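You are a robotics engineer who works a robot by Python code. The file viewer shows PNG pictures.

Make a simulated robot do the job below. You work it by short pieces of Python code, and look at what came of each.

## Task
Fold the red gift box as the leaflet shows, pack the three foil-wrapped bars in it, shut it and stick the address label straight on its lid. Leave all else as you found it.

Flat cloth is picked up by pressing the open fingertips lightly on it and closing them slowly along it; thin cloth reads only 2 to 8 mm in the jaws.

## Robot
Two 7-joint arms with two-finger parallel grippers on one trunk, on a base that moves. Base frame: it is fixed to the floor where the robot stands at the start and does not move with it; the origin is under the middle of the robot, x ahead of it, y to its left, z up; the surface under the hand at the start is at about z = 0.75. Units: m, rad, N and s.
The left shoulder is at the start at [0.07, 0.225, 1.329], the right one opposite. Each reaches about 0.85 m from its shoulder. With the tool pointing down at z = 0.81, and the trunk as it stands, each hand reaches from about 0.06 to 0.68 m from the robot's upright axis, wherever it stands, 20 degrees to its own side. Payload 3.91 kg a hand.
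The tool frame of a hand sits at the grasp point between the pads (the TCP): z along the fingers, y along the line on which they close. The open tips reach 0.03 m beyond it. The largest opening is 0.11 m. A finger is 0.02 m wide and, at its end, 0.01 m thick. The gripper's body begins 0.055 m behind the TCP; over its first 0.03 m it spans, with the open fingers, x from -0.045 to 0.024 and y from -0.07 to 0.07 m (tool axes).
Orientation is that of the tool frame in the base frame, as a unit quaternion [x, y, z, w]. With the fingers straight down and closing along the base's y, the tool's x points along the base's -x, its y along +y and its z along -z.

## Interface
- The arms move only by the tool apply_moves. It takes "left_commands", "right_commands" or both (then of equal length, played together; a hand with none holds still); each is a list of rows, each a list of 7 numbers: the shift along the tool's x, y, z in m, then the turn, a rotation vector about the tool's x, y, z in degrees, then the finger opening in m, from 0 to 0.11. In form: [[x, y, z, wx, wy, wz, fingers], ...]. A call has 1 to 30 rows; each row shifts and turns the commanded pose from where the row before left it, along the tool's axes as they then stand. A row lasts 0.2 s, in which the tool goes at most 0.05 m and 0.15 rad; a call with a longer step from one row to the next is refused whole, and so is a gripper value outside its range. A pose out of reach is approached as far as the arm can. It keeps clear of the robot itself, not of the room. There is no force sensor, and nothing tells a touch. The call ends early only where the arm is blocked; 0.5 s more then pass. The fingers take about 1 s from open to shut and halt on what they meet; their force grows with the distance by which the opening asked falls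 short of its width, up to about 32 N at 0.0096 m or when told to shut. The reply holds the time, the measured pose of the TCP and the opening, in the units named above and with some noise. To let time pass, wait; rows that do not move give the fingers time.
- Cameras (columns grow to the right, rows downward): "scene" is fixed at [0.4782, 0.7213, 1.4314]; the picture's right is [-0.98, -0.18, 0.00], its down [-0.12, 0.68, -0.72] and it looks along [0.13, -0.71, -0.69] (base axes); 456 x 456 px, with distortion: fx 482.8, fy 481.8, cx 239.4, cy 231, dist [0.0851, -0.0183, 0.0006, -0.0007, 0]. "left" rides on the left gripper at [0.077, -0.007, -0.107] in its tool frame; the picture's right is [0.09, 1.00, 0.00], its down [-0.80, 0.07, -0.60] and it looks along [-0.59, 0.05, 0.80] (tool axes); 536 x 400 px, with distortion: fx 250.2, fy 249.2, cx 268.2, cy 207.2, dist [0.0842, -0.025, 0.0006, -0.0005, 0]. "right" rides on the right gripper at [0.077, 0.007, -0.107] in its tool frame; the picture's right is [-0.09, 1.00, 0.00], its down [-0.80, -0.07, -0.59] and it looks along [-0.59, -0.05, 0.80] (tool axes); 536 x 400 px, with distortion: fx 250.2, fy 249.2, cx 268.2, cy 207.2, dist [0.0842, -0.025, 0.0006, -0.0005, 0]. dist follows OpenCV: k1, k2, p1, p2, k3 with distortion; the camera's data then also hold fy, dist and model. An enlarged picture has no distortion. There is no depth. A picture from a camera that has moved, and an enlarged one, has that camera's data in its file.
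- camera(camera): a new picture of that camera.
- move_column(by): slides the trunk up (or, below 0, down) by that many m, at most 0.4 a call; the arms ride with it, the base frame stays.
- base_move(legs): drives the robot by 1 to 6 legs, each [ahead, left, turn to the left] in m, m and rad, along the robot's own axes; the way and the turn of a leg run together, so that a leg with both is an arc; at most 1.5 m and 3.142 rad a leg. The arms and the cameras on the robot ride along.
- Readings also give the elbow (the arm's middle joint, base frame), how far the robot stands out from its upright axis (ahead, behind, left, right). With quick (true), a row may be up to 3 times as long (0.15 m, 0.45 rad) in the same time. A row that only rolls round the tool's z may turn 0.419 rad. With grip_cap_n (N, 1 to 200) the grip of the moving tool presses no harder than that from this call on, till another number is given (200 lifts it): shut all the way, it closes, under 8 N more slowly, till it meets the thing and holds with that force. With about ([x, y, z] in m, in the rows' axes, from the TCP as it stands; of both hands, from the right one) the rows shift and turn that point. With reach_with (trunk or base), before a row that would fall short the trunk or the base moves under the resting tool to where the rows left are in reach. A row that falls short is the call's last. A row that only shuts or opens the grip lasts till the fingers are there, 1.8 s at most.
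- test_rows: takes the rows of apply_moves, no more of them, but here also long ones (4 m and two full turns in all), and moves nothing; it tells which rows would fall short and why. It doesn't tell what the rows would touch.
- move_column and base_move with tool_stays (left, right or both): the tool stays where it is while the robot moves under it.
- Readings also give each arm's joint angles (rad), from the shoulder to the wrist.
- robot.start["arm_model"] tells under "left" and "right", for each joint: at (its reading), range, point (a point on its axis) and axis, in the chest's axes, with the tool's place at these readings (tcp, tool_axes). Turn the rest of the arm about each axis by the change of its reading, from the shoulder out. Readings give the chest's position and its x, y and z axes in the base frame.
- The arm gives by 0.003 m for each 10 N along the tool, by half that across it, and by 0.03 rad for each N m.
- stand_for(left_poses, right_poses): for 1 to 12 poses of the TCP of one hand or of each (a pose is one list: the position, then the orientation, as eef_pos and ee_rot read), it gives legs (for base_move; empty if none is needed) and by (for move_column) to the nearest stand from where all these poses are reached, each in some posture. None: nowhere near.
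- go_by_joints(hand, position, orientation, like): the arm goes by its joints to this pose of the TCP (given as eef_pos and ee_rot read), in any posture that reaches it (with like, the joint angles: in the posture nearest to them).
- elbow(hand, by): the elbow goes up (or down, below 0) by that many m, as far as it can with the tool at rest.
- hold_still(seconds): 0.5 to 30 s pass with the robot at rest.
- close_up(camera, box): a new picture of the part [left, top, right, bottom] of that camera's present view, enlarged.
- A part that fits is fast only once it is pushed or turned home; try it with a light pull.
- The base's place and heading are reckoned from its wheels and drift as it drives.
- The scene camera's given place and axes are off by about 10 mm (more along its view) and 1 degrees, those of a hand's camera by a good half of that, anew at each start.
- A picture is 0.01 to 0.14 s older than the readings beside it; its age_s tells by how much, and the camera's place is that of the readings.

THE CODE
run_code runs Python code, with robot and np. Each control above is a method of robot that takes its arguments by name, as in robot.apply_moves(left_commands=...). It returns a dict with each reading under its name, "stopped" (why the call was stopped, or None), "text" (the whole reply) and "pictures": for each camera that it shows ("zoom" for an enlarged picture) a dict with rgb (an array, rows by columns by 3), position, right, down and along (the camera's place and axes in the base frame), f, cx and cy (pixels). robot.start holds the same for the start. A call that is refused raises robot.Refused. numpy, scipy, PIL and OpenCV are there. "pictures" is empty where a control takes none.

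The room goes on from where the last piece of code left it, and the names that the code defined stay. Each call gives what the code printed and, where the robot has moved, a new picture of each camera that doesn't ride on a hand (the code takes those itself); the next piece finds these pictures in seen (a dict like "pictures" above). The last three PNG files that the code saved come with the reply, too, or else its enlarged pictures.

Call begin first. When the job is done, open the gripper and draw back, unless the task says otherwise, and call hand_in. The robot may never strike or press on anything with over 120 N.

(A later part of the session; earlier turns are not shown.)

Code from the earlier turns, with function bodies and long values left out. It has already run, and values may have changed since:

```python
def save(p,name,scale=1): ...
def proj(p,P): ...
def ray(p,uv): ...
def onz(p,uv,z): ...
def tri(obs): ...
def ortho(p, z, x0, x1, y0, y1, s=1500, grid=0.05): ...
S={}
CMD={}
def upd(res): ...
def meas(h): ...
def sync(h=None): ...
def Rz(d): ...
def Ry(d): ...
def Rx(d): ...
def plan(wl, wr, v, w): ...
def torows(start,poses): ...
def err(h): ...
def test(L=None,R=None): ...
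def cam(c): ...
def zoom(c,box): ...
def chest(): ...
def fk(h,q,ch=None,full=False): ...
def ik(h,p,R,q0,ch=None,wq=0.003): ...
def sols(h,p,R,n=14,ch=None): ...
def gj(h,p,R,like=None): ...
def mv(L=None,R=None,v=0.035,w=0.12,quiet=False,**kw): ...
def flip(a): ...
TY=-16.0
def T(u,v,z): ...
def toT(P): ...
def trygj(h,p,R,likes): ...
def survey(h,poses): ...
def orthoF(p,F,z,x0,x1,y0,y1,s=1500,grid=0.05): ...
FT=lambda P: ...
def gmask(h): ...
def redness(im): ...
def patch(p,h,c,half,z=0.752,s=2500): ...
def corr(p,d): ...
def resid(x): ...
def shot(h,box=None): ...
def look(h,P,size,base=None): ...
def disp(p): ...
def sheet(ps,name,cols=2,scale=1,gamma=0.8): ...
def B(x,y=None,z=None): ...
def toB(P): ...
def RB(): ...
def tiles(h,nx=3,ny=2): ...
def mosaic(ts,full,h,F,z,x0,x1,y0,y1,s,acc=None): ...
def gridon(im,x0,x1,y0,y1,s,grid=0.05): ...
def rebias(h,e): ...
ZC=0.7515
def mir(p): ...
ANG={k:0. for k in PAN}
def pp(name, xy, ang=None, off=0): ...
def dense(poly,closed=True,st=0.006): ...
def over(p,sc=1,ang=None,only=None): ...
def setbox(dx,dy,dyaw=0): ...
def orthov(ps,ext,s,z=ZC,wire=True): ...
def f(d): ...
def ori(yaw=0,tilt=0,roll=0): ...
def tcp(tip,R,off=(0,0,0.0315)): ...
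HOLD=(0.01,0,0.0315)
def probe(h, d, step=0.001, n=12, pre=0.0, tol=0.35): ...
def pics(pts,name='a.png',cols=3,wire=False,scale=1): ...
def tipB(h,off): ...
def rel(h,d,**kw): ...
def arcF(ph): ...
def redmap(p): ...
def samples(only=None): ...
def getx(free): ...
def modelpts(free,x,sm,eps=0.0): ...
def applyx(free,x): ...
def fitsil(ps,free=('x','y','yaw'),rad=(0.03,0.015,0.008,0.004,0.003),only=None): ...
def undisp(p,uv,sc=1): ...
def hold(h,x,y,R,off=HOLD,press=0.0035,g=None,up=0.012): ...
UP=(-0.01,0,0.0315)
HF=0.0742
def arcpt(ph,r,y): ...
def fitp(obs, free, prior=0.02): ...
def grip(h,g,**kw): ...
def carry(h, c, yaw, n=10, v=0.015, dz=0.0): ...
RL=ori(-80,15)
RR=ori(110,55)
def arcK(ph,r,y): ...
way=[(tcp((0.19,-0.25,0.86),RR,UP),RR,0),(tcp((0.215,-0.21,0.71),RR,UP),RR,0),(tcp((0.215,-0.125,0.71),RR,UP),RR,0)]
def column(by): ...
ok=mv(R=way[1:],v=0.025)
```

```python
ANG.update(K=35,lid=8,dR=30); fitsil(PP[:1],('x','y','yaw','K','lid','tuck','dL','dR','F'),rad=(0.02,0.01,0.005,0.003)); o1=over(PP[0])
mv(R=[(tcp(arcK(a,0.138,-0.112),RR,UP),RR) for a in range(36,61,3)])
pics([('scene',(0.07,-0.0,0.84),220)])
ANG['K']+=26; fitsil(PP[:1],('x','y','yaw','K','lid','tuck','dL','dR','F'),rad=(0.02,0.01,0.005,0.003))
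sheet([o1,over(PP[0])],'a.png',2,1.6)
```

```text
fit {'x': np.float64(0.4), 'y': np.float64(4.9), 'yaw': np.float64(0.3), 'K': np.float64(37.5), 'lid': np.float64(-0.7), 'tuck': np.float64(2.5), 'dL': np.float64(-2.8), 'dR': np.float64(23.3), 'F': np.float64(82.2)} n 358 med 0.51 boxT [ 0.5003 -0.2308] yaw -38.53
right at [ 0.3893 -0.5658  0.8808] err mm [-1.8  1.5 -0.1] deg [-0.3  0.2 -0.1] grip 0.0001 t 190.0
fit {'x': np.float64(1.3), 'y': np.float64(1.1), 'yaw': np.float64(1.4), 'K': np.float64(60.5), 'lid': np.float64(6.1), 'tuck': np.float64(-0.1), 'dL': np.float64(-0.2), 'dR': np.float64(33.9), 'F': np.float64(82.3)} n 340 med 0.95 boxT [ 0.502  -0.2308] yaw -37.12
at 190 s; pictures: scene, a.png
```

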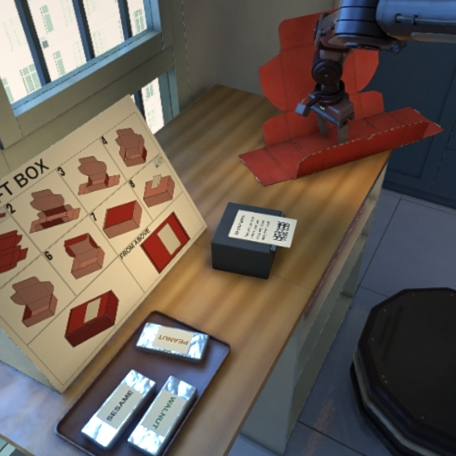

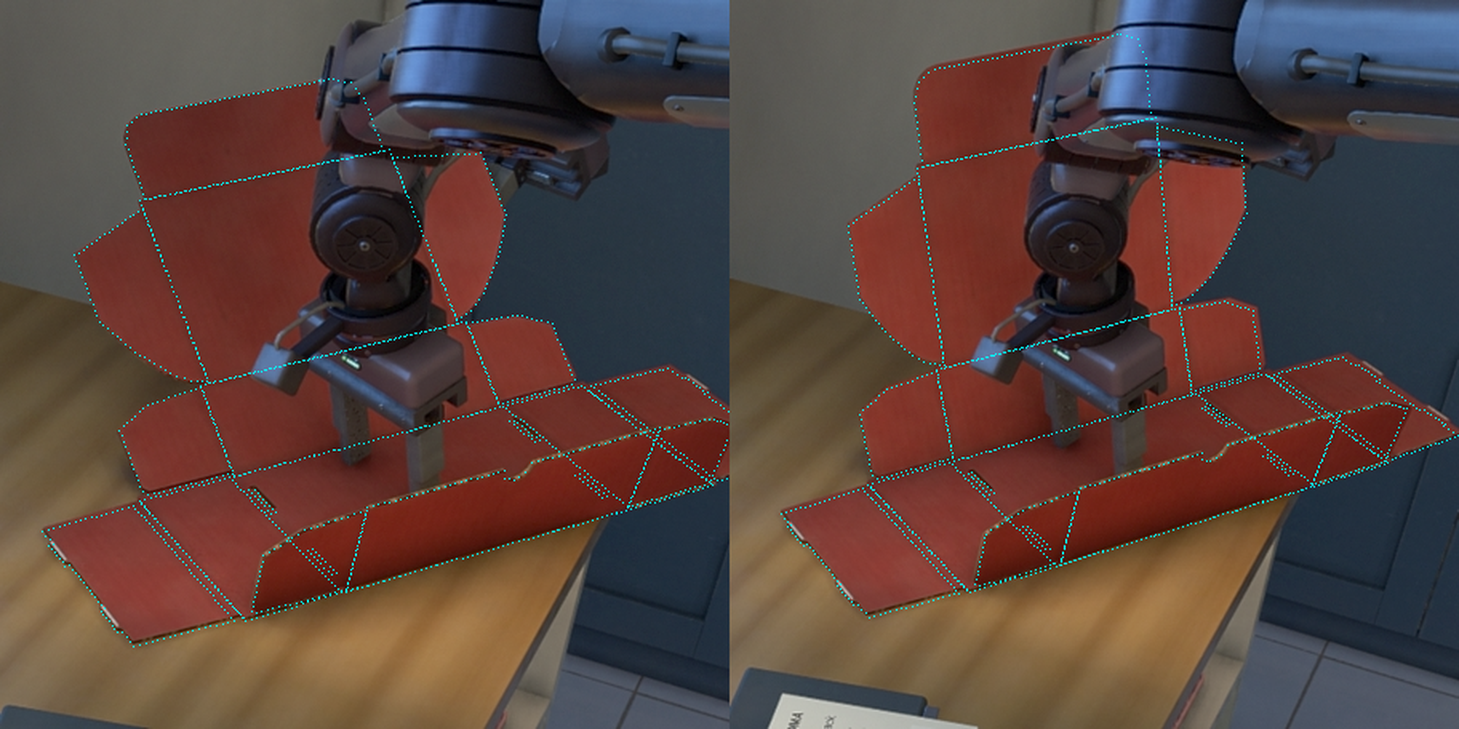

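```python
mv(R=[(tcp(arcK(a,0.138,-0.112),RR,UP),RR) for a in range(57,-7,-4)])
upd(robot.hold_still(seconds=1))
pics([('scene',(0.07,-0.0,0.80),220),('right',(0,0,0),None)])
ANG.update(K=12,lid=-3,dR=3); fitsil(PP[:1],('x','y','yaw','K','lid','tuck','dL','dR','F'),rad=(0.03,0.02,0.01,0.005,0.003))
sheet([over(p) for p in PP],'a.png',2,1.5)
```

```text
right at [ 0.4363 -0.622   0.7555] err mm [-2.2  0.9  1.3] deg [ 0.  -0.1  0. ] grip 0.0001 t 193.6
fit {'x': np.float64(-1.5), 'y': np.float64(-0.9), 'yaw': np.float64(-0.4), 'K': np.float64(20.8), 'lid': np.float64(-6.6), 'tuck': np.float64(0.7), 'dL': np.float64(-1.5), 'dR': np.float64(10.5), 'F': np.float64(82.6)} n 365 med 0.58 boxT [ 0.5002 -0.2305] yaw -37.48
at 195 s; pictures: scene, a.png
```

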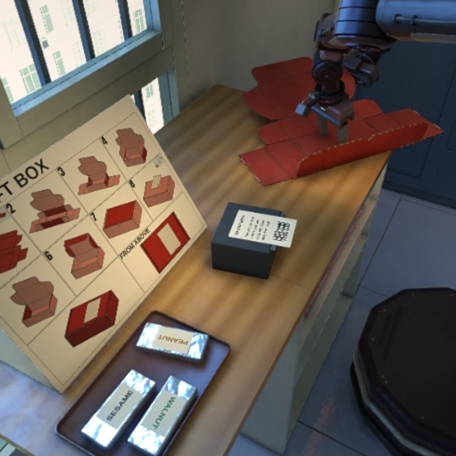

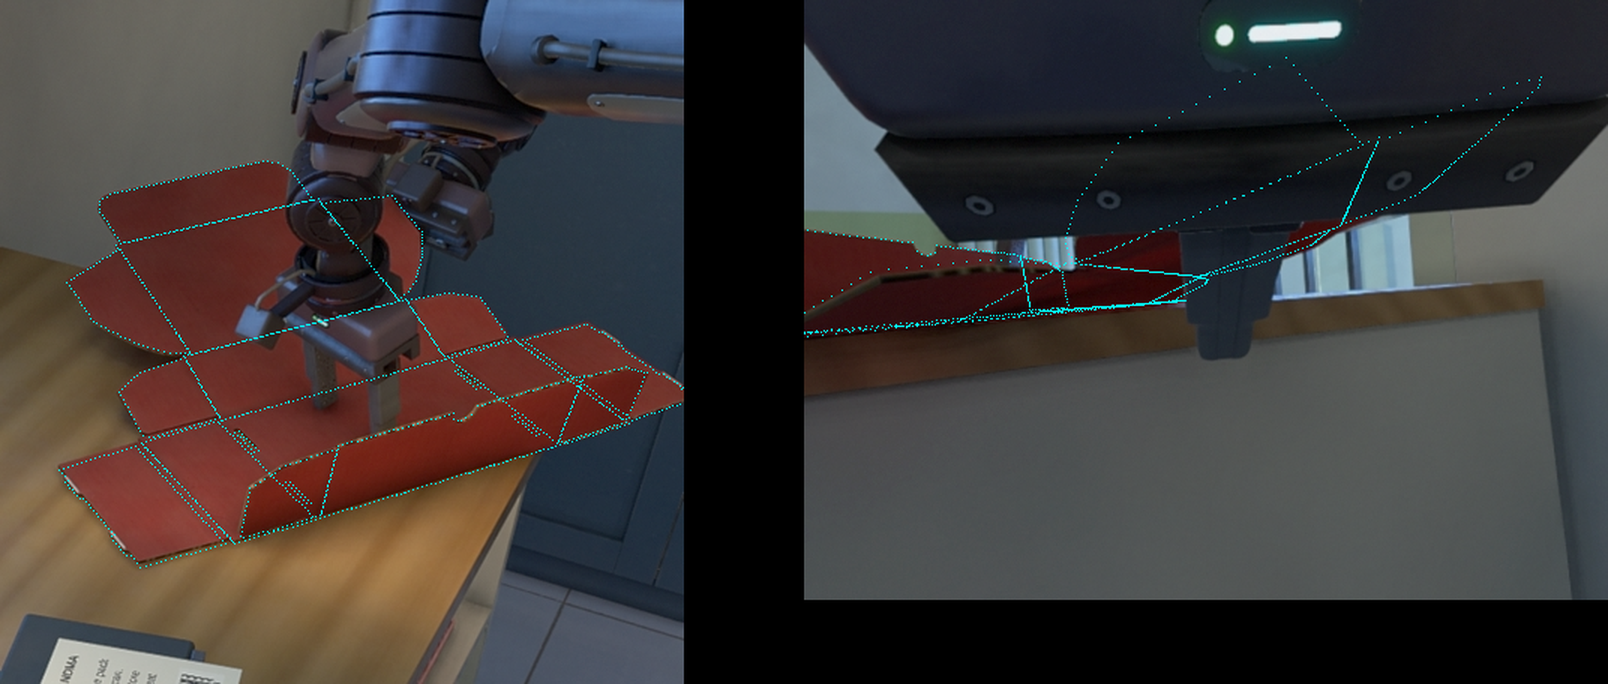

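```python
mv(R=(tcp(arcK(2,0.138,-0.112),RR,UP),RR),quiet=True)
rel('left',(0,0,0.03),quiet=True,v=0.008)
RL=ori(0,17)
mv(L=[(tcp((0.0,0.02,0.80),ori(-40,15),HOLD),ori(-40,15)),(tcp((-0.04,0.01,0.79),RL,HOLD),RL,0.10)])
hold('left',-0.047,0.01,RL,g=0.10,press=0.005)
mv(R=[(tcp(arcK(a,0.138,-0.112),RR,UP),RR) for a in range(5,91,4)])
pics([('scene',(0.05,-0.0,0.86),240),('left',(0,0,0),None)])
ANG.update(K=88,lid=14,dR=35); fitsil(PP[:1],('x','y','yaw','K','lid','tuck','dL','dR','F'),rad=(0.02,0.01,0.005,0.003))
sheet([over(p) for p in PP],'a.png',2,1.5)
```

```text
left at [ 0.4025 -0.3191  0.8236] err mm [0.7 2.6 0.6] deg [ 0. -0. -0.] grip 0.0998 t 199.4
left holds [-0.0476  0.0114  0.7527] over 6.4
right at [ 0.3534 -0.5122  0.8999] err mm [-1.5  1.4  0.5] deg [-0.3  0.1 -0.1] grip 0.0001 t 206.7
fit {'x': np.float64(-1.1), 'y': np.float64(-7.3), 'yaw': np.float64(-0.3), 'K': np.float64(72.2), 'lid': np.float64(17.0), 'tuck': np.float64(43.3), 'dL': np.float64(17.6), 'dR': np.float64(35.0), 'F': np.float64(78.9)} n 284 med 0.89 boxT [ 0.495  -0.2356] yaw -37.78
at 207 s; pictures: scene, a.png
```

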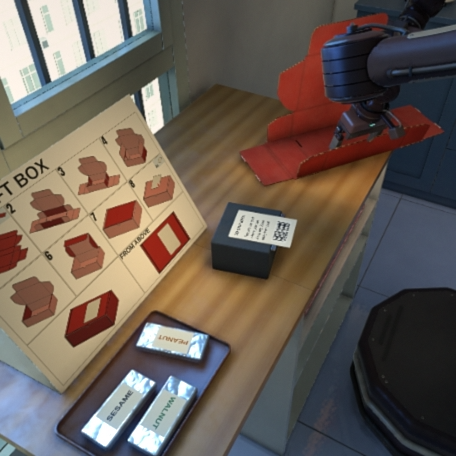

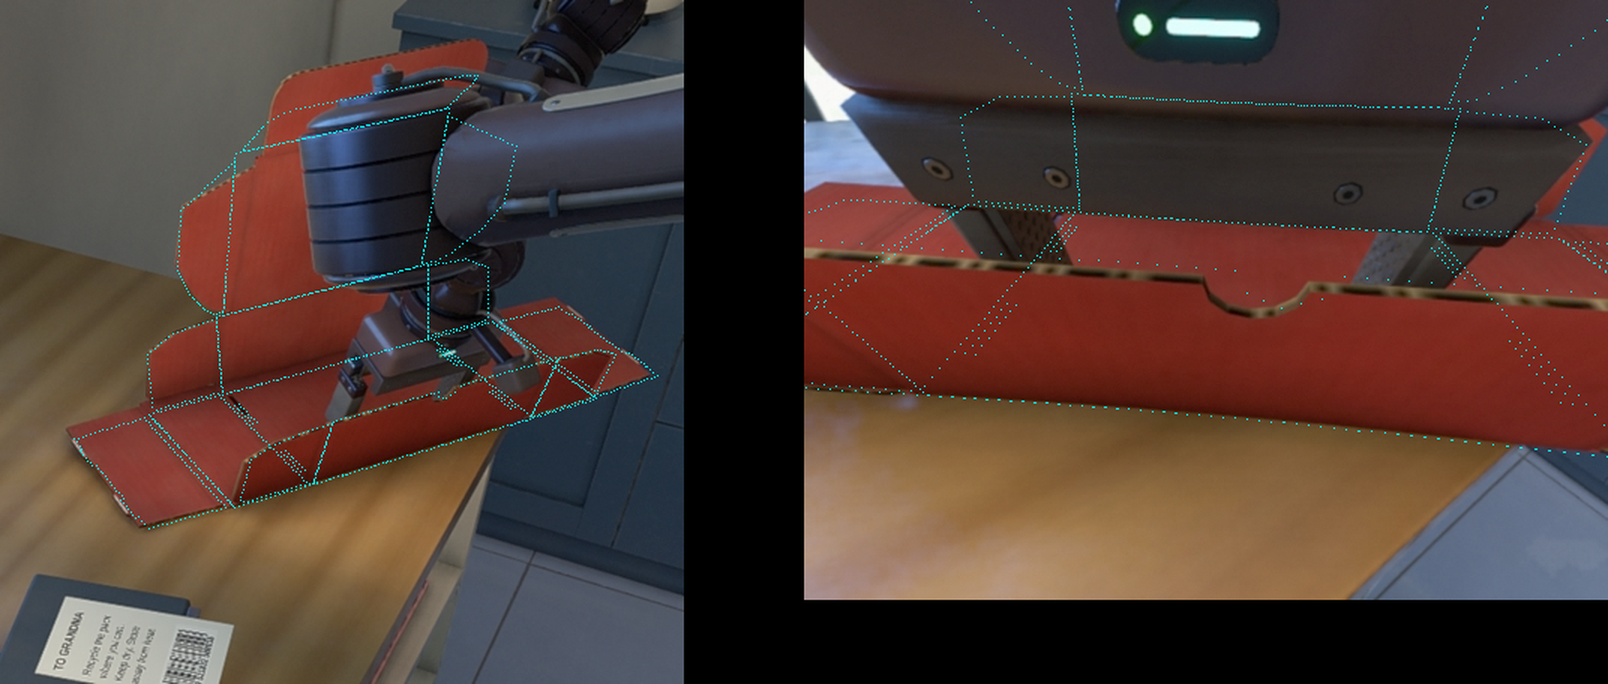

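```python
print(tipB('left',HOLD),err('left'),err('right'))
pics([('scene',(0.07,0.15,0.76),90),('right',(0,0,0),None),('left',(0,0,0),None)])
```

```text
[-0.0462  0.0187  0.7519] (array([1.203 , 1.1586, 5.0243]), array([ 0.0135, -0.1381, -0.1023])) (array([-1.4982,  1.4048,  0.5449]), array([-0.2554,  0.06  , -0.0676]))
at 207 s; pictures: a.png
```

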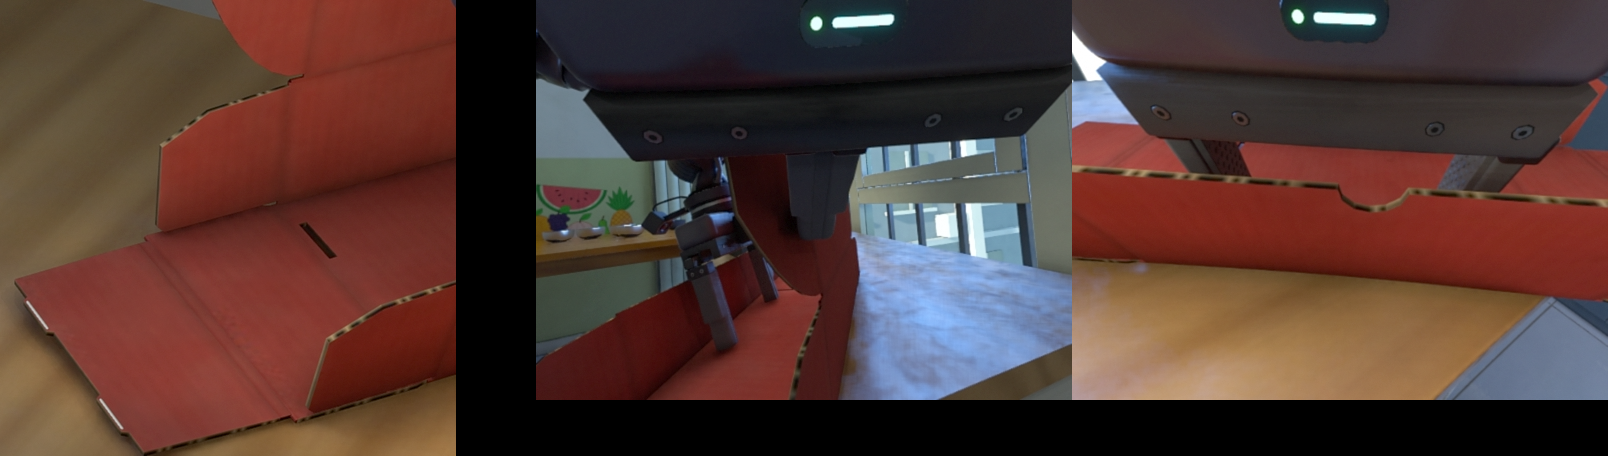

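```python
BOX={'c':T(0.5002,-0.2305,0)[:2],'yaw':TY-37.5}
mv(R=[(tcp(arcK(a,0.138,-0.112),RR,UP),RR) for a in range(92,109,4)])
pics([('scene',(0.05,-0.0,0.86),240)]); o1=PP[0]
mv(R=[(tcp(arcK(a,0.138,-0.112),RR,UP),RR) for a in range(104,39,-5)])
upd(robot.hold_still(seconds=1))
pics([('scene',(0.05,-0.0,0.86),240)])
ANG.update(K=58,lid=-2,dR=10,tuck=0,dL=0,F=82.5); fitsil(PP[:1],('K','lid'),rad=(0.03,0.02,0.01,0.005,0.003)); fitsil(PP[:1],('x','y','yaw','K','lid'),rad=(0.005,0.003))
sheet([o1,over(PP[0])],'a.png',2,1.5)
```

```text
right at [ 0.3276 -0.4768  0.8928] err mm [-0.4  0.5  0.2] deg [-0.3  0.1 -0.1] grip 0.0001 t 208.2
right at [ 0.4123 -0.5908  0.8576] err mm [-0.1  0.6  0.4] deg [-0.  0.  0.] grip 0.0001 t 211.3
fit {'K': np.float64(63.7), 'lid': np.float64(3.5)} n 338 med 1.1 boxT [ 0.5002 -0.2305] yaw -37.5
fit {'x': np.float64(-0.3), 'y': np.float64(-0.5), 'yaw': np.float64(0.1), 'K': np.float64(63.1), 'lid': np.float64(4.1)} n 337 med 1.09 boxT [ 0.4997 -0.2307] yaw -37.41
at 212 s; pictures: scene, a.png
```

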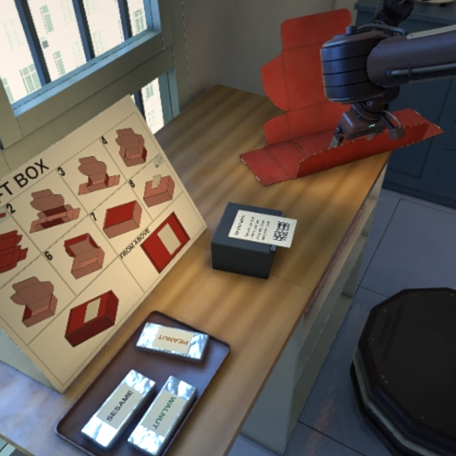

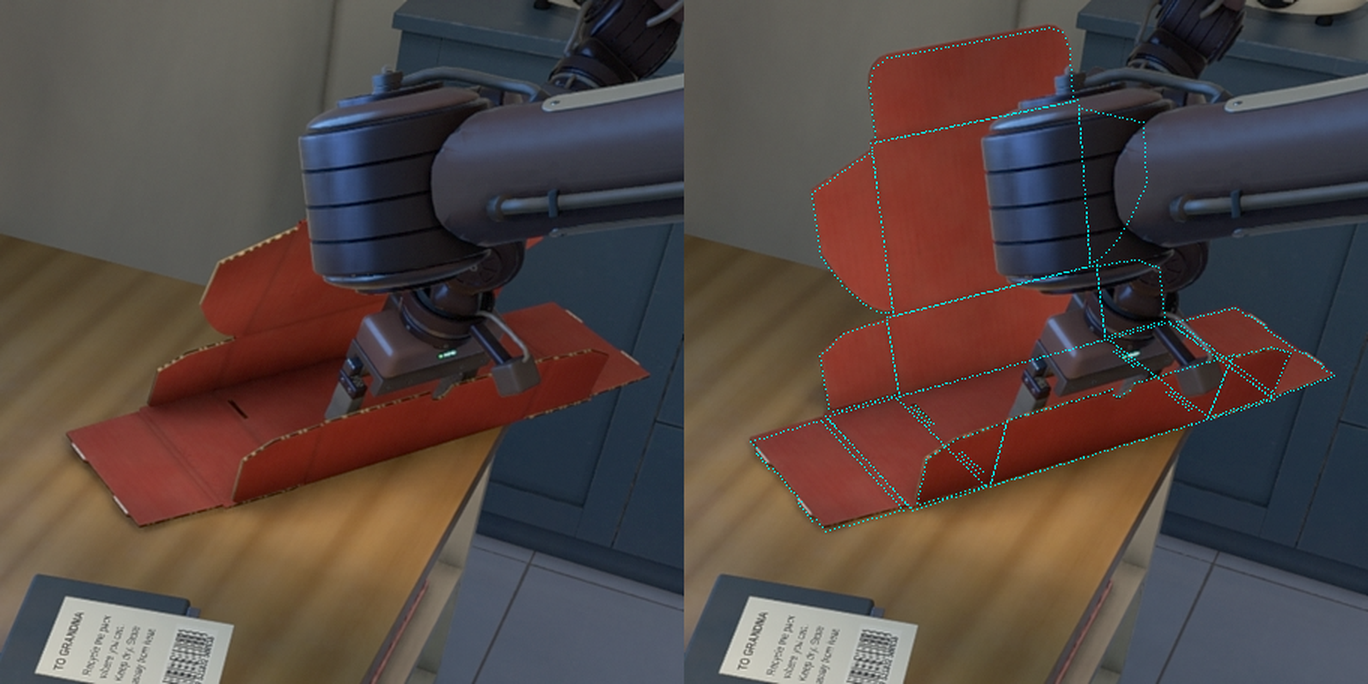

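```python
def sup(R,n,g=0.0):
    # fingertip corner farthest along n (base frame), tool coords
    C=np.array([(a,b*(g/2+0.009),0.0315) for a in(-0.01,0.01) for b in(-1,1)])
    return np.max(R.apply(C-[0,0,0.0315])@n)
def push(R,pt,n,g=0.0):
    # tcp that brings the fingertip's leading corner onto the plane through pt (box frame) with normal n (box frame)
    n=np.array(n,float); s_=sup(R,RB().apply(n),g)
    return tcp(np.array(pt)-n*(s_+0.001),R)
def nK(a): return np.array([-np.sin(np.radians(a)),0,np.cos(np.radians(a))])
rel('left',(0,0,0.03),quiet=True,v=0.008)
RL=ori(-85,20)
mv(L=[(B(-0.04,0.03,0.90),ori(0,17)),(B(-0.04,0.16,0.90),ori(-40,17)),(tcp((0,0.20,0.84),RL,HOLD),RL,0.10)])
hold('left',0.0,0.20,RL,g=0.10,press=0.006)
RR=ori(130,60)
wayK=lambda a:(push(RR,arcK(a,0.056,-0.088),nK(a)),RR)
pre=[(tcp((0.20,-0.15,0.82),ori(120,57)),ori(120,57)),(tcp((0.15,-0.11,0.795),RR),RR)]
test(R=pre+[wayK(a) for a in (55,80,100,130)])
pics([('scene',(0.05,-0.0,0.86),240)])
fitsil(PP[:1],('x','y','yaw','K','lid'),rad=(0.008,0.005,0.003)); sheet([over(PP[0])],'a.png',1,1.5)
```

```text
left at [ 0.5782 -0.2385  0.8731] err mm [-0.2  0.9  0.1] deg [-0.  -0.   0.1] grip 0.0998 t 217.9
left holds [0.0004 0.2003 0.7522] over 6.0
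every row is in reach
fit {'x': np.float64(-0.4), 'y': np.float64(0.3), 'yaw': np.float64(-0.3), 'K': np.float64(67.9), 'lid': np.float64(-3.5)} n 295 med 1.04 boxT [ 0.4996 -0.2302] yaw -37.74
at 221 s; pictures: scene, a.png
```

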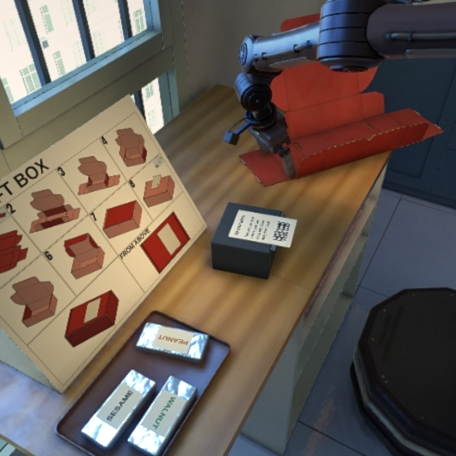

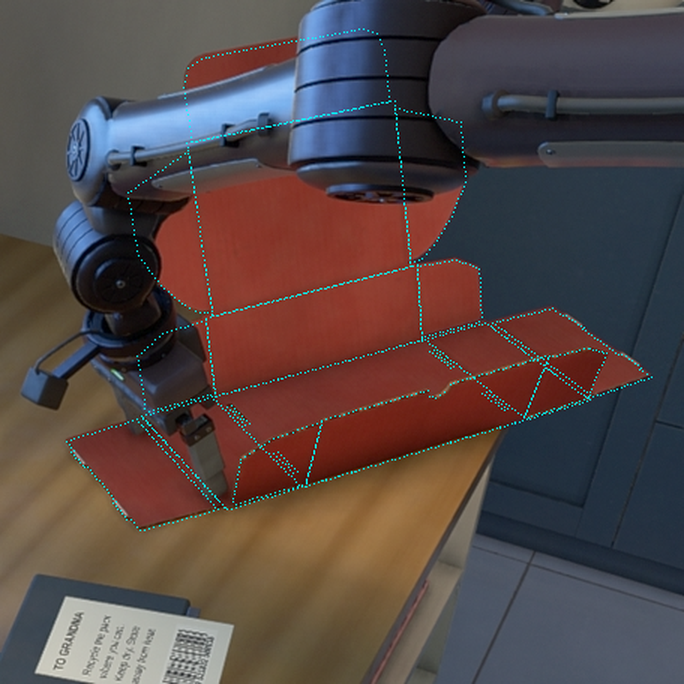

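```python
ok=mv(R=pre+[wayK(a) for a in range(55,101,5)],v=0.02)
pics([('scene',(0.03,-0.0,0.84),240)]); o1=PP[0]
if ok: ok=mv(R=[wayK(a) for a in range(104,129,4)],v=0.02)
pics([('scene',(0.03,-0.0,0.84),240)]); o2=PP[0]
if ok: mv(R=[wayK(a) for a in range(124,67,-6)],v=0.02)
upd(robot.hold_still(seconds=1))
pics([('scene',(0.03,-0.0,0.86),240),('right',(0,0,0),None)])
ANG.update(K=84,lid=4); fitsil(PP[:1],('x','y','yaw','K','lid'),rad=(0.015,0.008,0.005,0.003)); sheet([o1,o2,over(PP[0]),over(PP[1])],'a.png',2,1.4)
```

```text
right at [ 0.3806 -0.4959  0.8244] err mm [-2.5  1.1  0.4] deg [-0.1 -0.2 -0.1] grip 0.0001 t 225.1
right at [ 0.3648 -0.4755  0.8184] err mm [-2.5 -0.1  1.4] deg [-0.3 -0.   0.1] grip 0.0001 t 226.8
right at [ 0.4003 -0.5216  0.8157] err mm [-1.9  1.4  0.4] deg [-0.1 -0.1  0.1] grip 0.0001 t 229.2
fit {'x': np.float64(-15.4), 'y': np.float64(0.6), 'yaw': np.float64(-3.8), 'K': np.float64(65.7), 'lid': np.float64(23.8)} n 282 med 0.86 boxT [ 0.4877 -0.2202] yaw -41.55
at 230 s; pictures: scene, a.png
```

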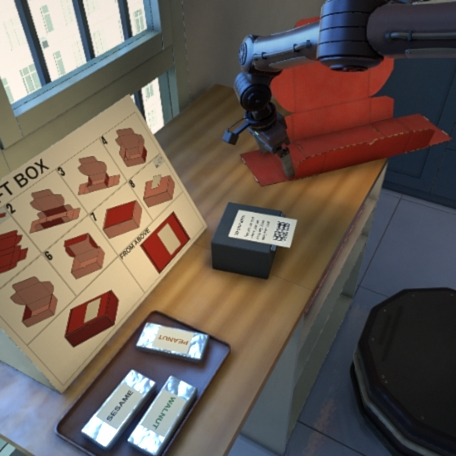

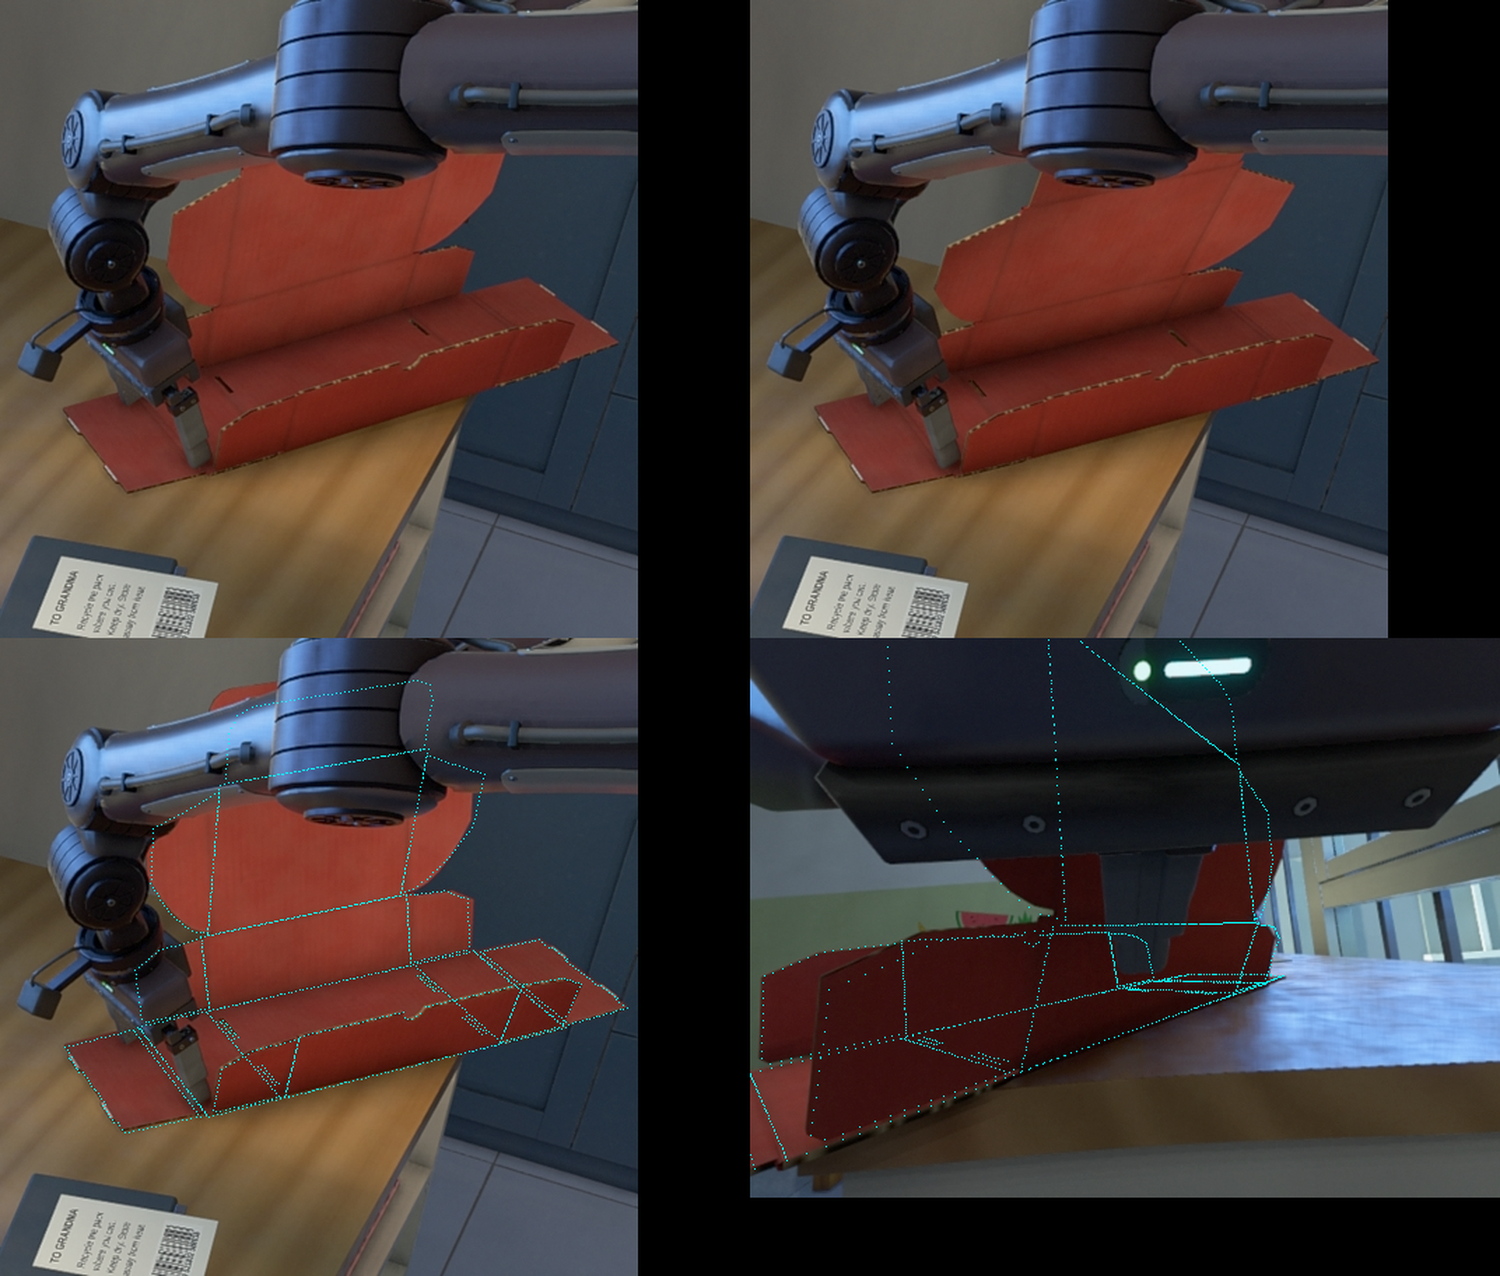

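```python
rel('left',(0,0,0.03),quiet=True,v=0.008)
mv(L=[(B(-0.02,0.22,0.90),ori(-70,20)),(B(-0.15,0.12,0.90),ori(-25,35),0.11)])
pics([('scene',(0.03,-0.0,0.86),240),('left',(0,0,0),None),('right',(0,0,0),None)])
ANG.update(K=72,lid=4,dR=15); fitsil(PP,('x','y','yaw','K','lid','dR','F','eKR'),rad=(0.015,0.008,0.005,0.003)); sheet([over(p) for p in PP],'a.png',3,1)
RL=ori(-10,55)
stop=lambda d:(push(RL,(-HF-0.002-d,-0.035,ZC+0.010),(1,0,0),0.11),RL)
test(L=[stop(0.04),stop(0)])
```

```text
left at [ 0.4281 -0.1542  0.9003] err mm [-0.8  1.   0.3] deg [ 0.  -0.1 -0.1] grip 0.1089 t 233.9
fit {'x': np.float64(-0.3), 'y': np.float64(1.2), 'yaw': np.float64(-0.4), 'K': np.float64(72.4), 'lid': np.float64(3.0), 'dR': np.float64(16.1), 'F': np.float64(80.3), 'eKR': np.float64(1.4)} n 633 med 0.93 boxT [ 0.4883 -0.2191] yaw -41.93
every row is in reach
at 234 s; pictures: scene, a.png
```

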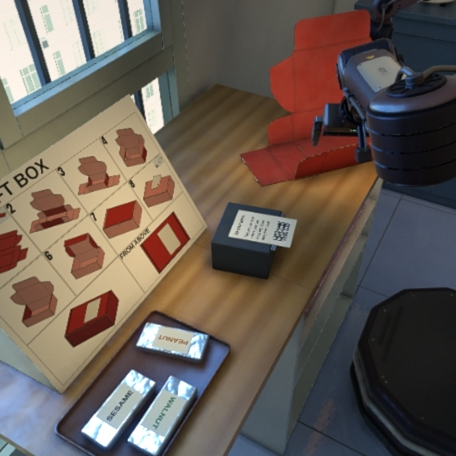

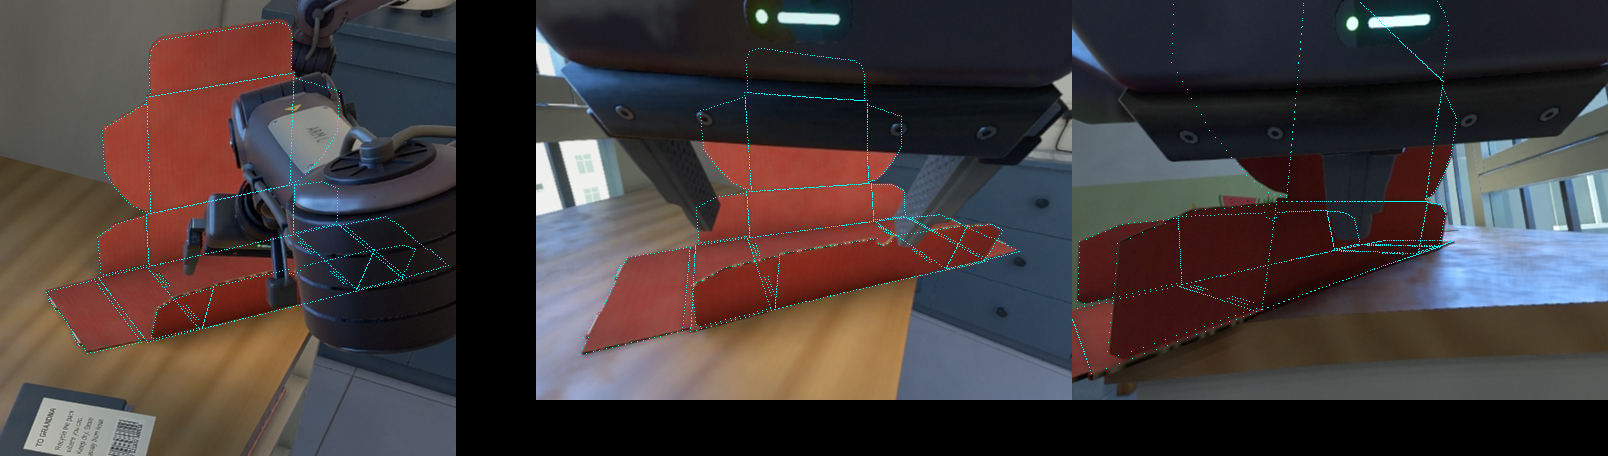

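```python
RL=ori(0,55); RR=ori(130,60)
stop=lambda d:(push(RL,(-HF-0.003-d,-0.045,ZC+0.0105),(1,0,0),0.11),RL)
ok=mv(L=[(stop(0.05)[0]+[0,0,0.06],RL),stop(0.04)]) and mv(L=stop(0),v=0.01)
if ok: ok=mv(R=[wayK(a) for a in range(65,106,5)],v=0.02)
pics([('scene',(0.03,-0.0,0.84),240),('right',(0,0,0),None),('left',(0,0,0),None)]); P1=list(PP)
ANG.update(K=103); sheet([over(p) for p in PP],'a.png',3,1)
```

```text
left at [ 0.2908 -0.2427  0.7808] err mm [-0.5 -0.5  0.7] deg [-0.2 -0.2  0. ] grip 0.1089 t 235.8
left at [ 0.3121 -0.2768  0.7788] err mm [-0.4 -0.7 -1.3] deg [-0.  -0.1  0.1] grip 0.1089 t 237.1
right at [ 0.3624 -0.4736  0.8243] err mm [0.4 1.9 0.8] deg [ 0.1  0.  -0.2] grip 0.0001 t 239.6
at 240 s; pictures: scene, a.png
```

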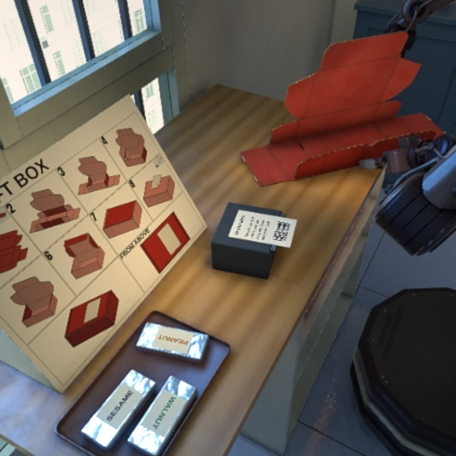

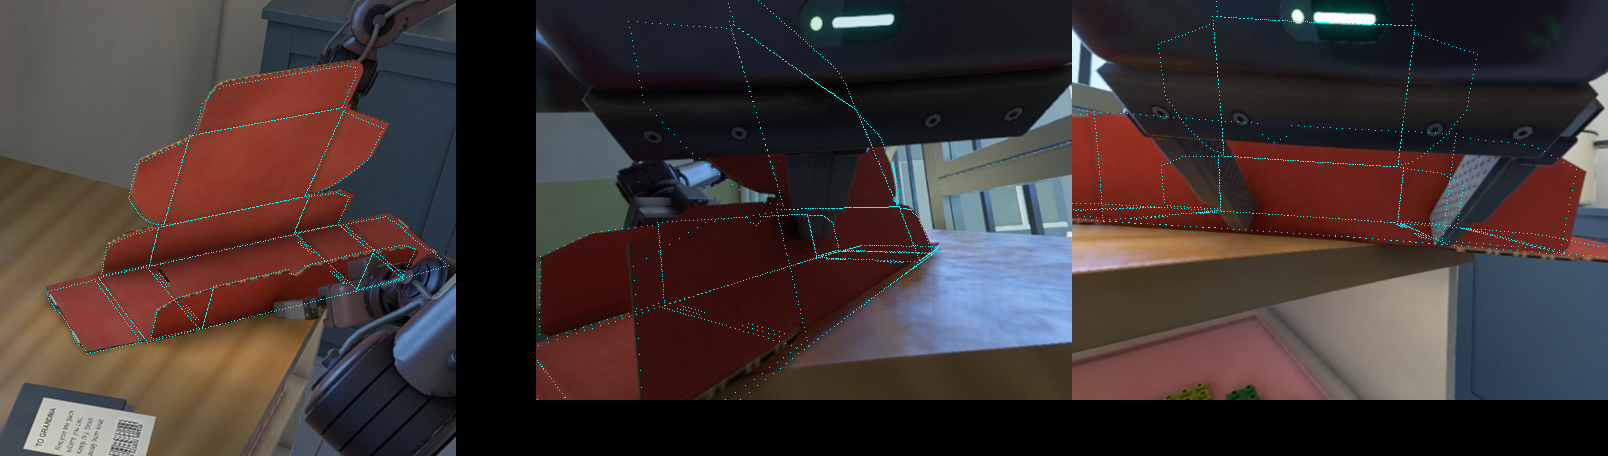

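```python
ok=mv(R=[wayK(a) for a in range(108,134,4)],v=0.02)
pics([('scene',(0.0,-0.0,0.82),200),('right',(0,0,0),None)]); o2=list(PP)
if ok: mv(R=[wayK(a) for a in range(126,67,-6)],v=0.02)
upd(robot.hold_still(seconds=1))
pics([('scene',(0.03,-0.0,0.86),240),('right',(0,0,0),None)])
ANG.update(K=86,lid=4); fitsil(PP,('x','y','yaw','K','lid','F','dR'),rad=(0.015,0.008,0.005,0.003)); sheet(o2+[over(PP[0]),over(PP[1])],'a.png',2,1.4)
```

```text
right at [ 0.3484 -0.4563  0.8159] err mm [-0.8 -1.3  0.7] deg [-0.3 -0.1 -0.3] grip 0.0001 t 241.4
right at [ 0.3811 -0.5054  0.8163] err mm [-0.1  0.8 -0.1] deg [ 0.1  0.  -0.2] grip 0.0001 t 243.8
fit {'x': np.float64(-0.2), 'y': np.float64(-3.8), 'yaw': np.float64(-0.1), 'K': np.float64(85.5), 'lid': np.float64(-3.3), 'F': np.float64(93.8), 'dR': np.float64(17.5)} n 476 med 0.95 boxT [ 0.4856 -0.2219] yaw -42.08
at 245 s; pictures: scene, a.png
```

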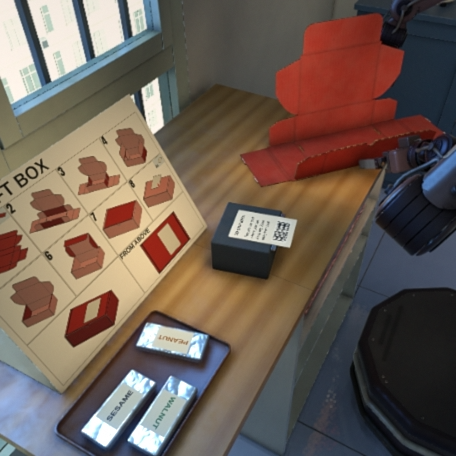

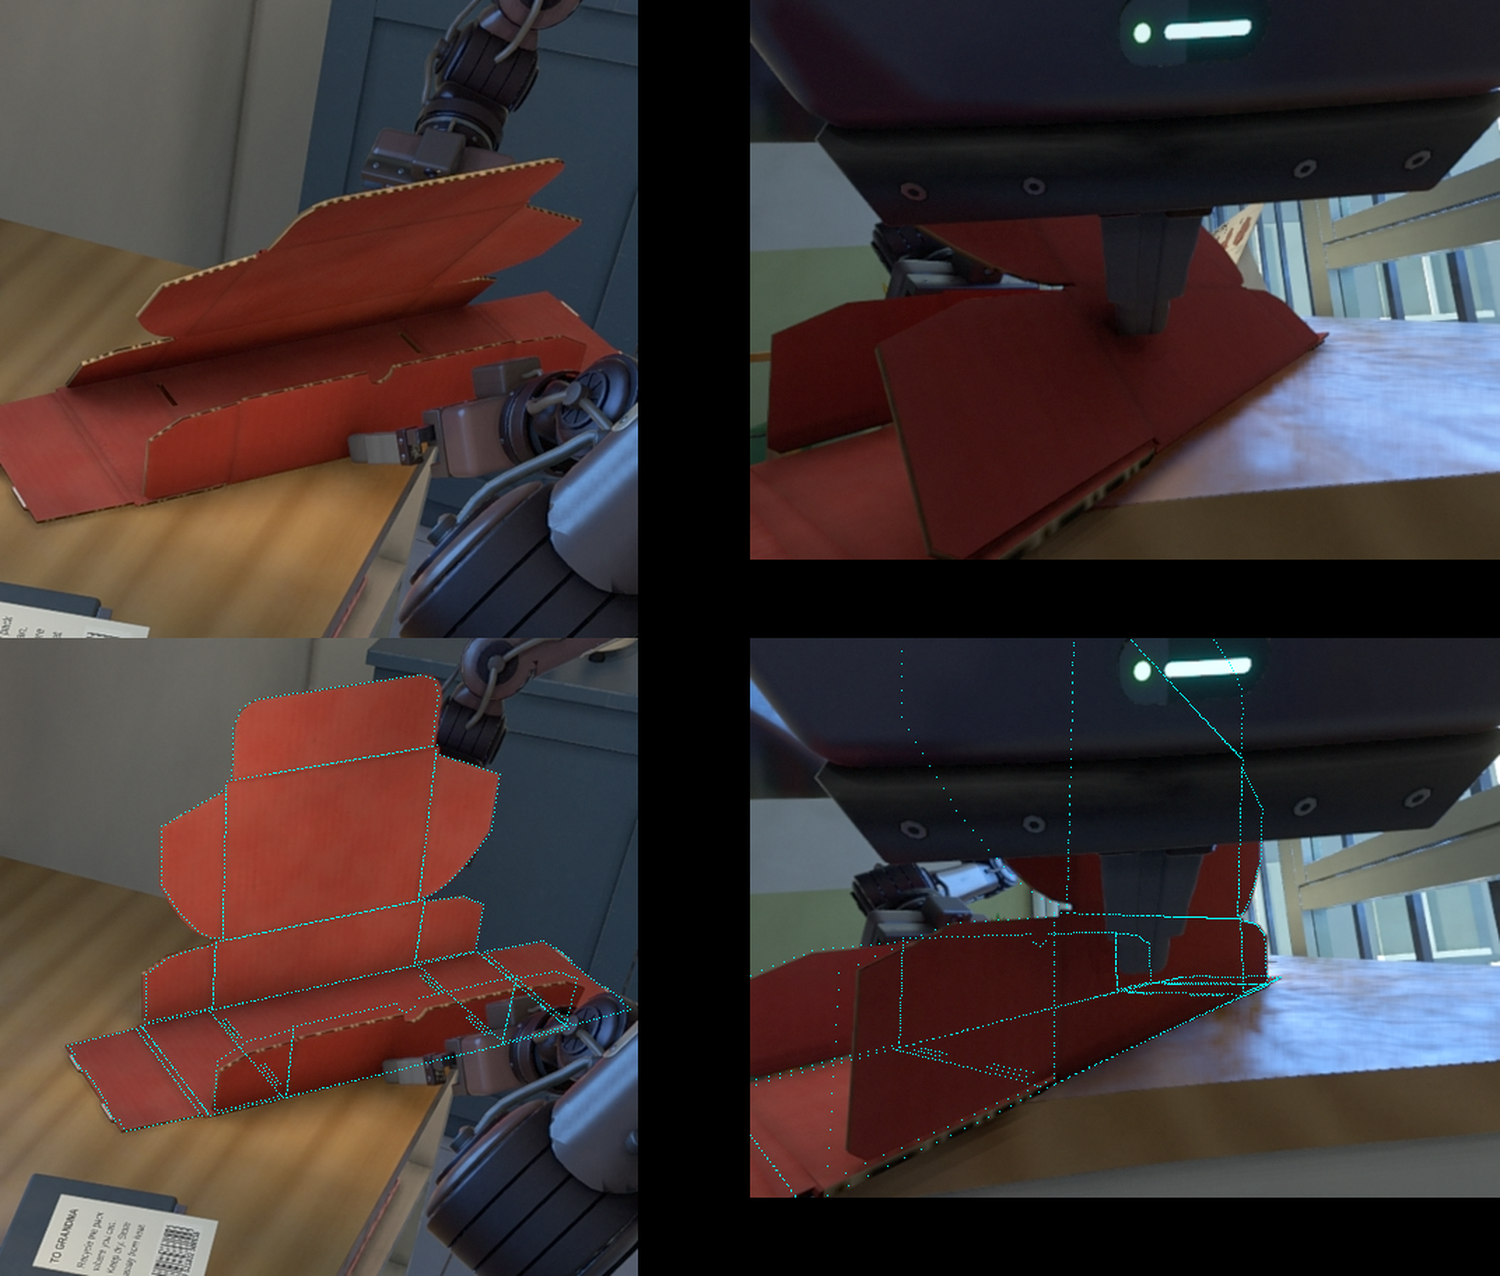

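```python
ANG['F']=81
ok=mv(R=[wayK(a) for a in range(78,139,5)],v=0.02)
if ok: mv(R=[wayK(a) for a in range(130,67,-6)],v=0.02)
mv(L=[stop(0.03),(stop(0.06)[0]+[0,0,0.06],RL)],R=[(tcp((0.13,-0.13,0.81),RR),RR),(tcp((0.14,-0.22,0.86),ori(110,55)),ori(110,55))])
mv(L=(B(-0.16,0.1,0.90),ori(-25,35),0.11),R=(B(0.04,-0.28,0.88),ori(88,45),0.11))
upd(robot.hold_still(seconds=1))
pics([('scene',(0.03,-0.0,0.86),240),('right',(0,0,0),None),('left',(0,0,0),None)])
ANG.update(K=88,lid=2); fitsil(PP,('x','y','yaw','K','lid','F','dR','eKR'),rad=(0.008,0.005,0.003)); sheet([over(p) for p in PP],'a.png',2,1.4)
```

```text
right at [ 0.3434 -0.4532  0.8133] err mm [ 0.1 -0.3  1.2] deg [-0.2 -0.3 -0.3] grip 0.0001 t 247.8
right at [ 0.3769 -0.509   0.8133] err mm [-1.7  0.6 -2. ] deg [-0.   0.1 -0.1] grip 0.0001 t 250.3
left at [ 0.2769 -0.2246  0.8392] err mm [-0.7  2.1 -0.9] deg [ 0.  -0.1  0. ] grip 0.1089 t 252.1
right at [ 0.2779 -0.6023  0.8802] err mm [0.9 0.3 2.1] deg [ 0.3  0.2 -0.3] grip 0.0001 t 252.1
left at [ 0.4035 -0.1587  0.9004] err mm [-2.4 -0.3  0.4] deg [-0.  -0.2  0.1] grip 0.1089 t 253.7
right at [ 0.1891 -0.5281  0.8793] err mm [-0.   1.  -0.7] deg [-0.1  0.2  0.1] grip 0.1099 t 253.7
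fit {'x': np.float64(-6.0), 'y': np.float64(4.1), 'yaw': np.float64(0.4), 'K': np.float64(91.0), 'lid': np.float64(-1.3), 'F': np.float64(86.6), 'dR': np.float64(76.7), 'eKR': np.float64(-2.2)} n 694 med 1.02 boxT [ 0.4839 -0.2148] yaw -41.64
at 255 s; pictures: scene, a.png
```

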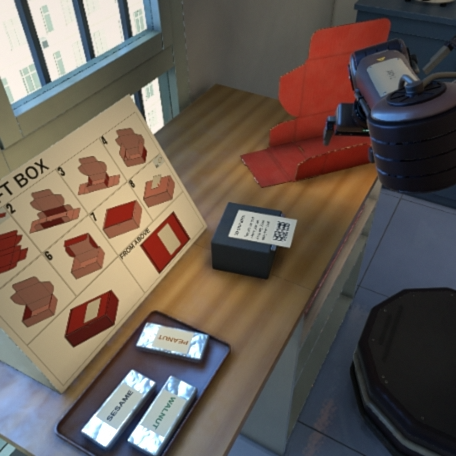

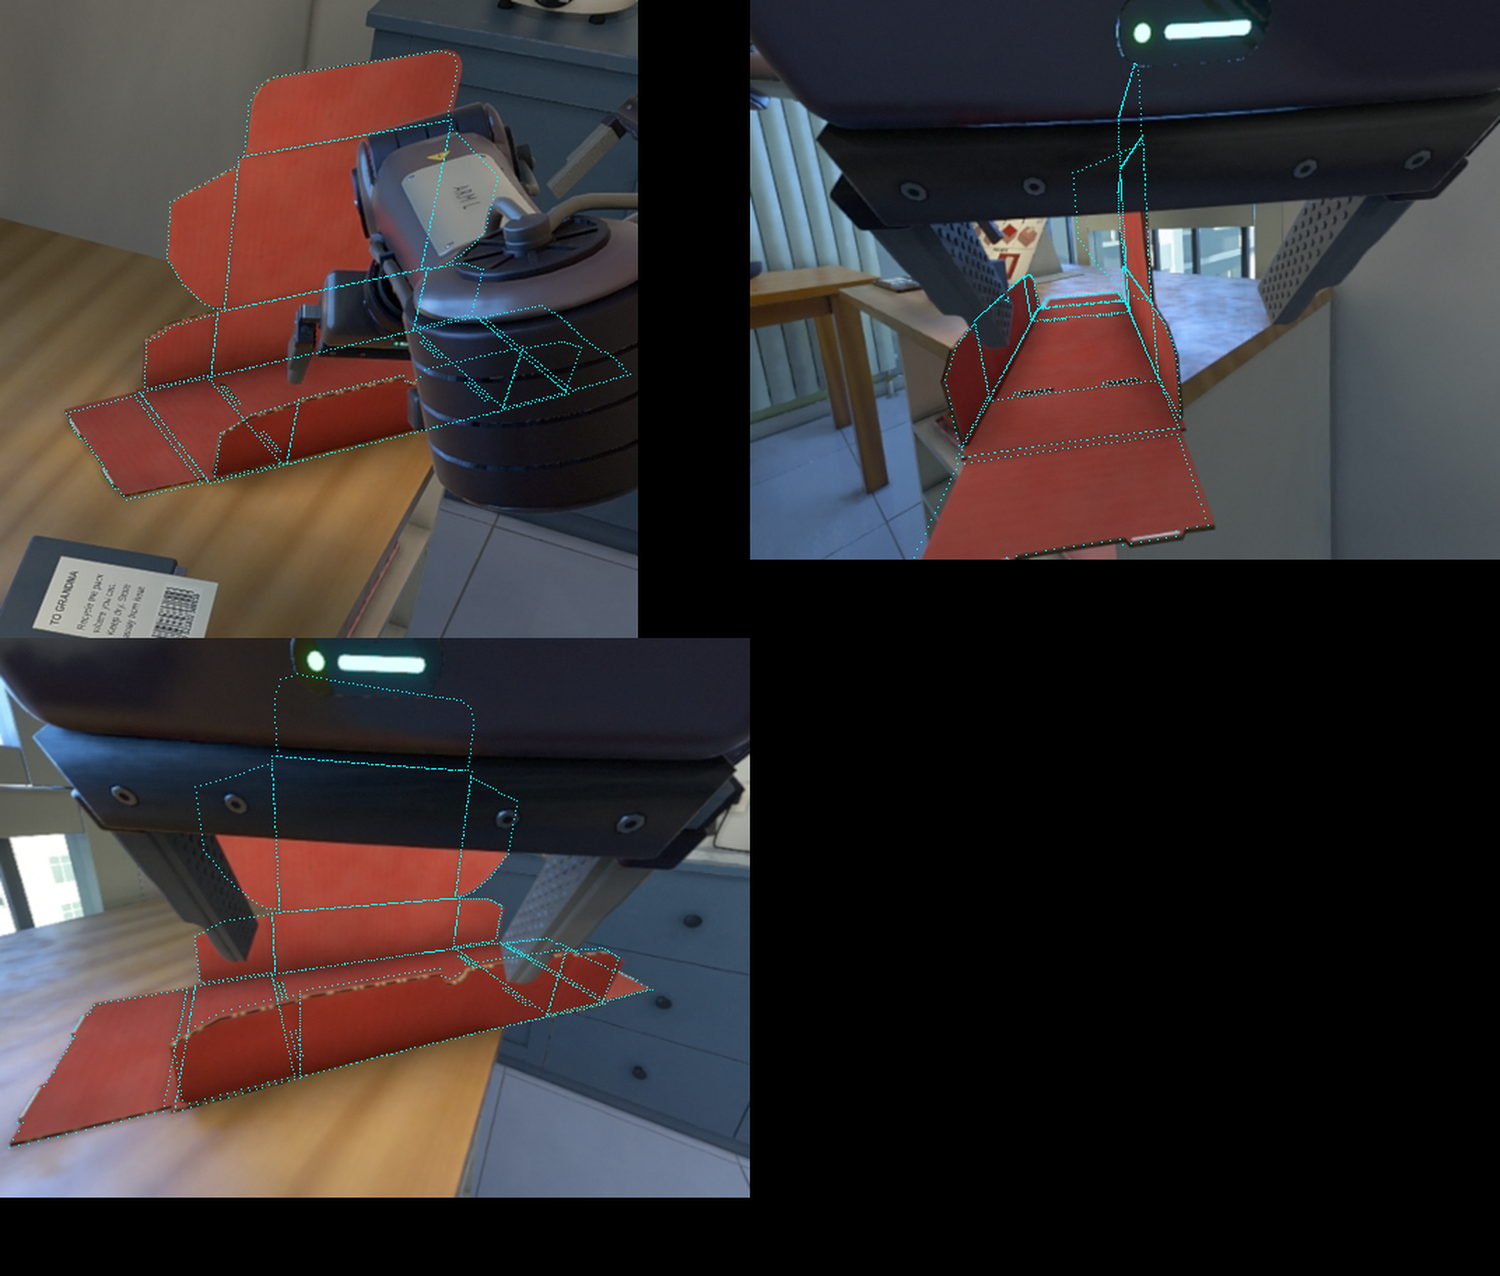

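```python
ANG.update(dR=15,eKR=0,F=83,K=89,lid=0)
def gboxes(g):
    o=[]
    for s_,nm in((1,'f+'),(-1,'f-')):
        for (z0,z1,t,wx) in((0.008,0.0315,0.010,0.01),(-0.042,0.008,0.015,0.01),(-0.055,-0.042,0.018,0.012)):
            ys=sorted((s_*g/2,s_*(g/2+t))); o.append((nm,(-wx,ys[0],z0),(wx,ys[1],z1)))
    o+=[('body',(-0.026,-0.072,-0.112),(0.026,0.072,-0.055)),('motor',(-0.046,-0.025,-0.112),(-0.024,0.025,-0.055)),('wrist',(-0.042,-0.042,-0.17),(0.042,0.042,-0.112)),('wrist2',(-0.055,-0.055,-0.26),(0.055,0.055,-0.17)),('cam',(0.062,-0.022,-0.138),(0.106,0.022,-0.094)),('camarm',(0.03,-0.012,-0.155),(0.08,0.012,-0.12))]
    return o
from matplotlib.path import Path as MPath
```

```text
Traceback (most recent call last):
  File "code55", line 10, in <module>
    from matplotlib.path import Path as MPath
ModuleNotFoundError: No module named 'matplotlib'
at 255 s; pictures: none, as the robot has not moved
```

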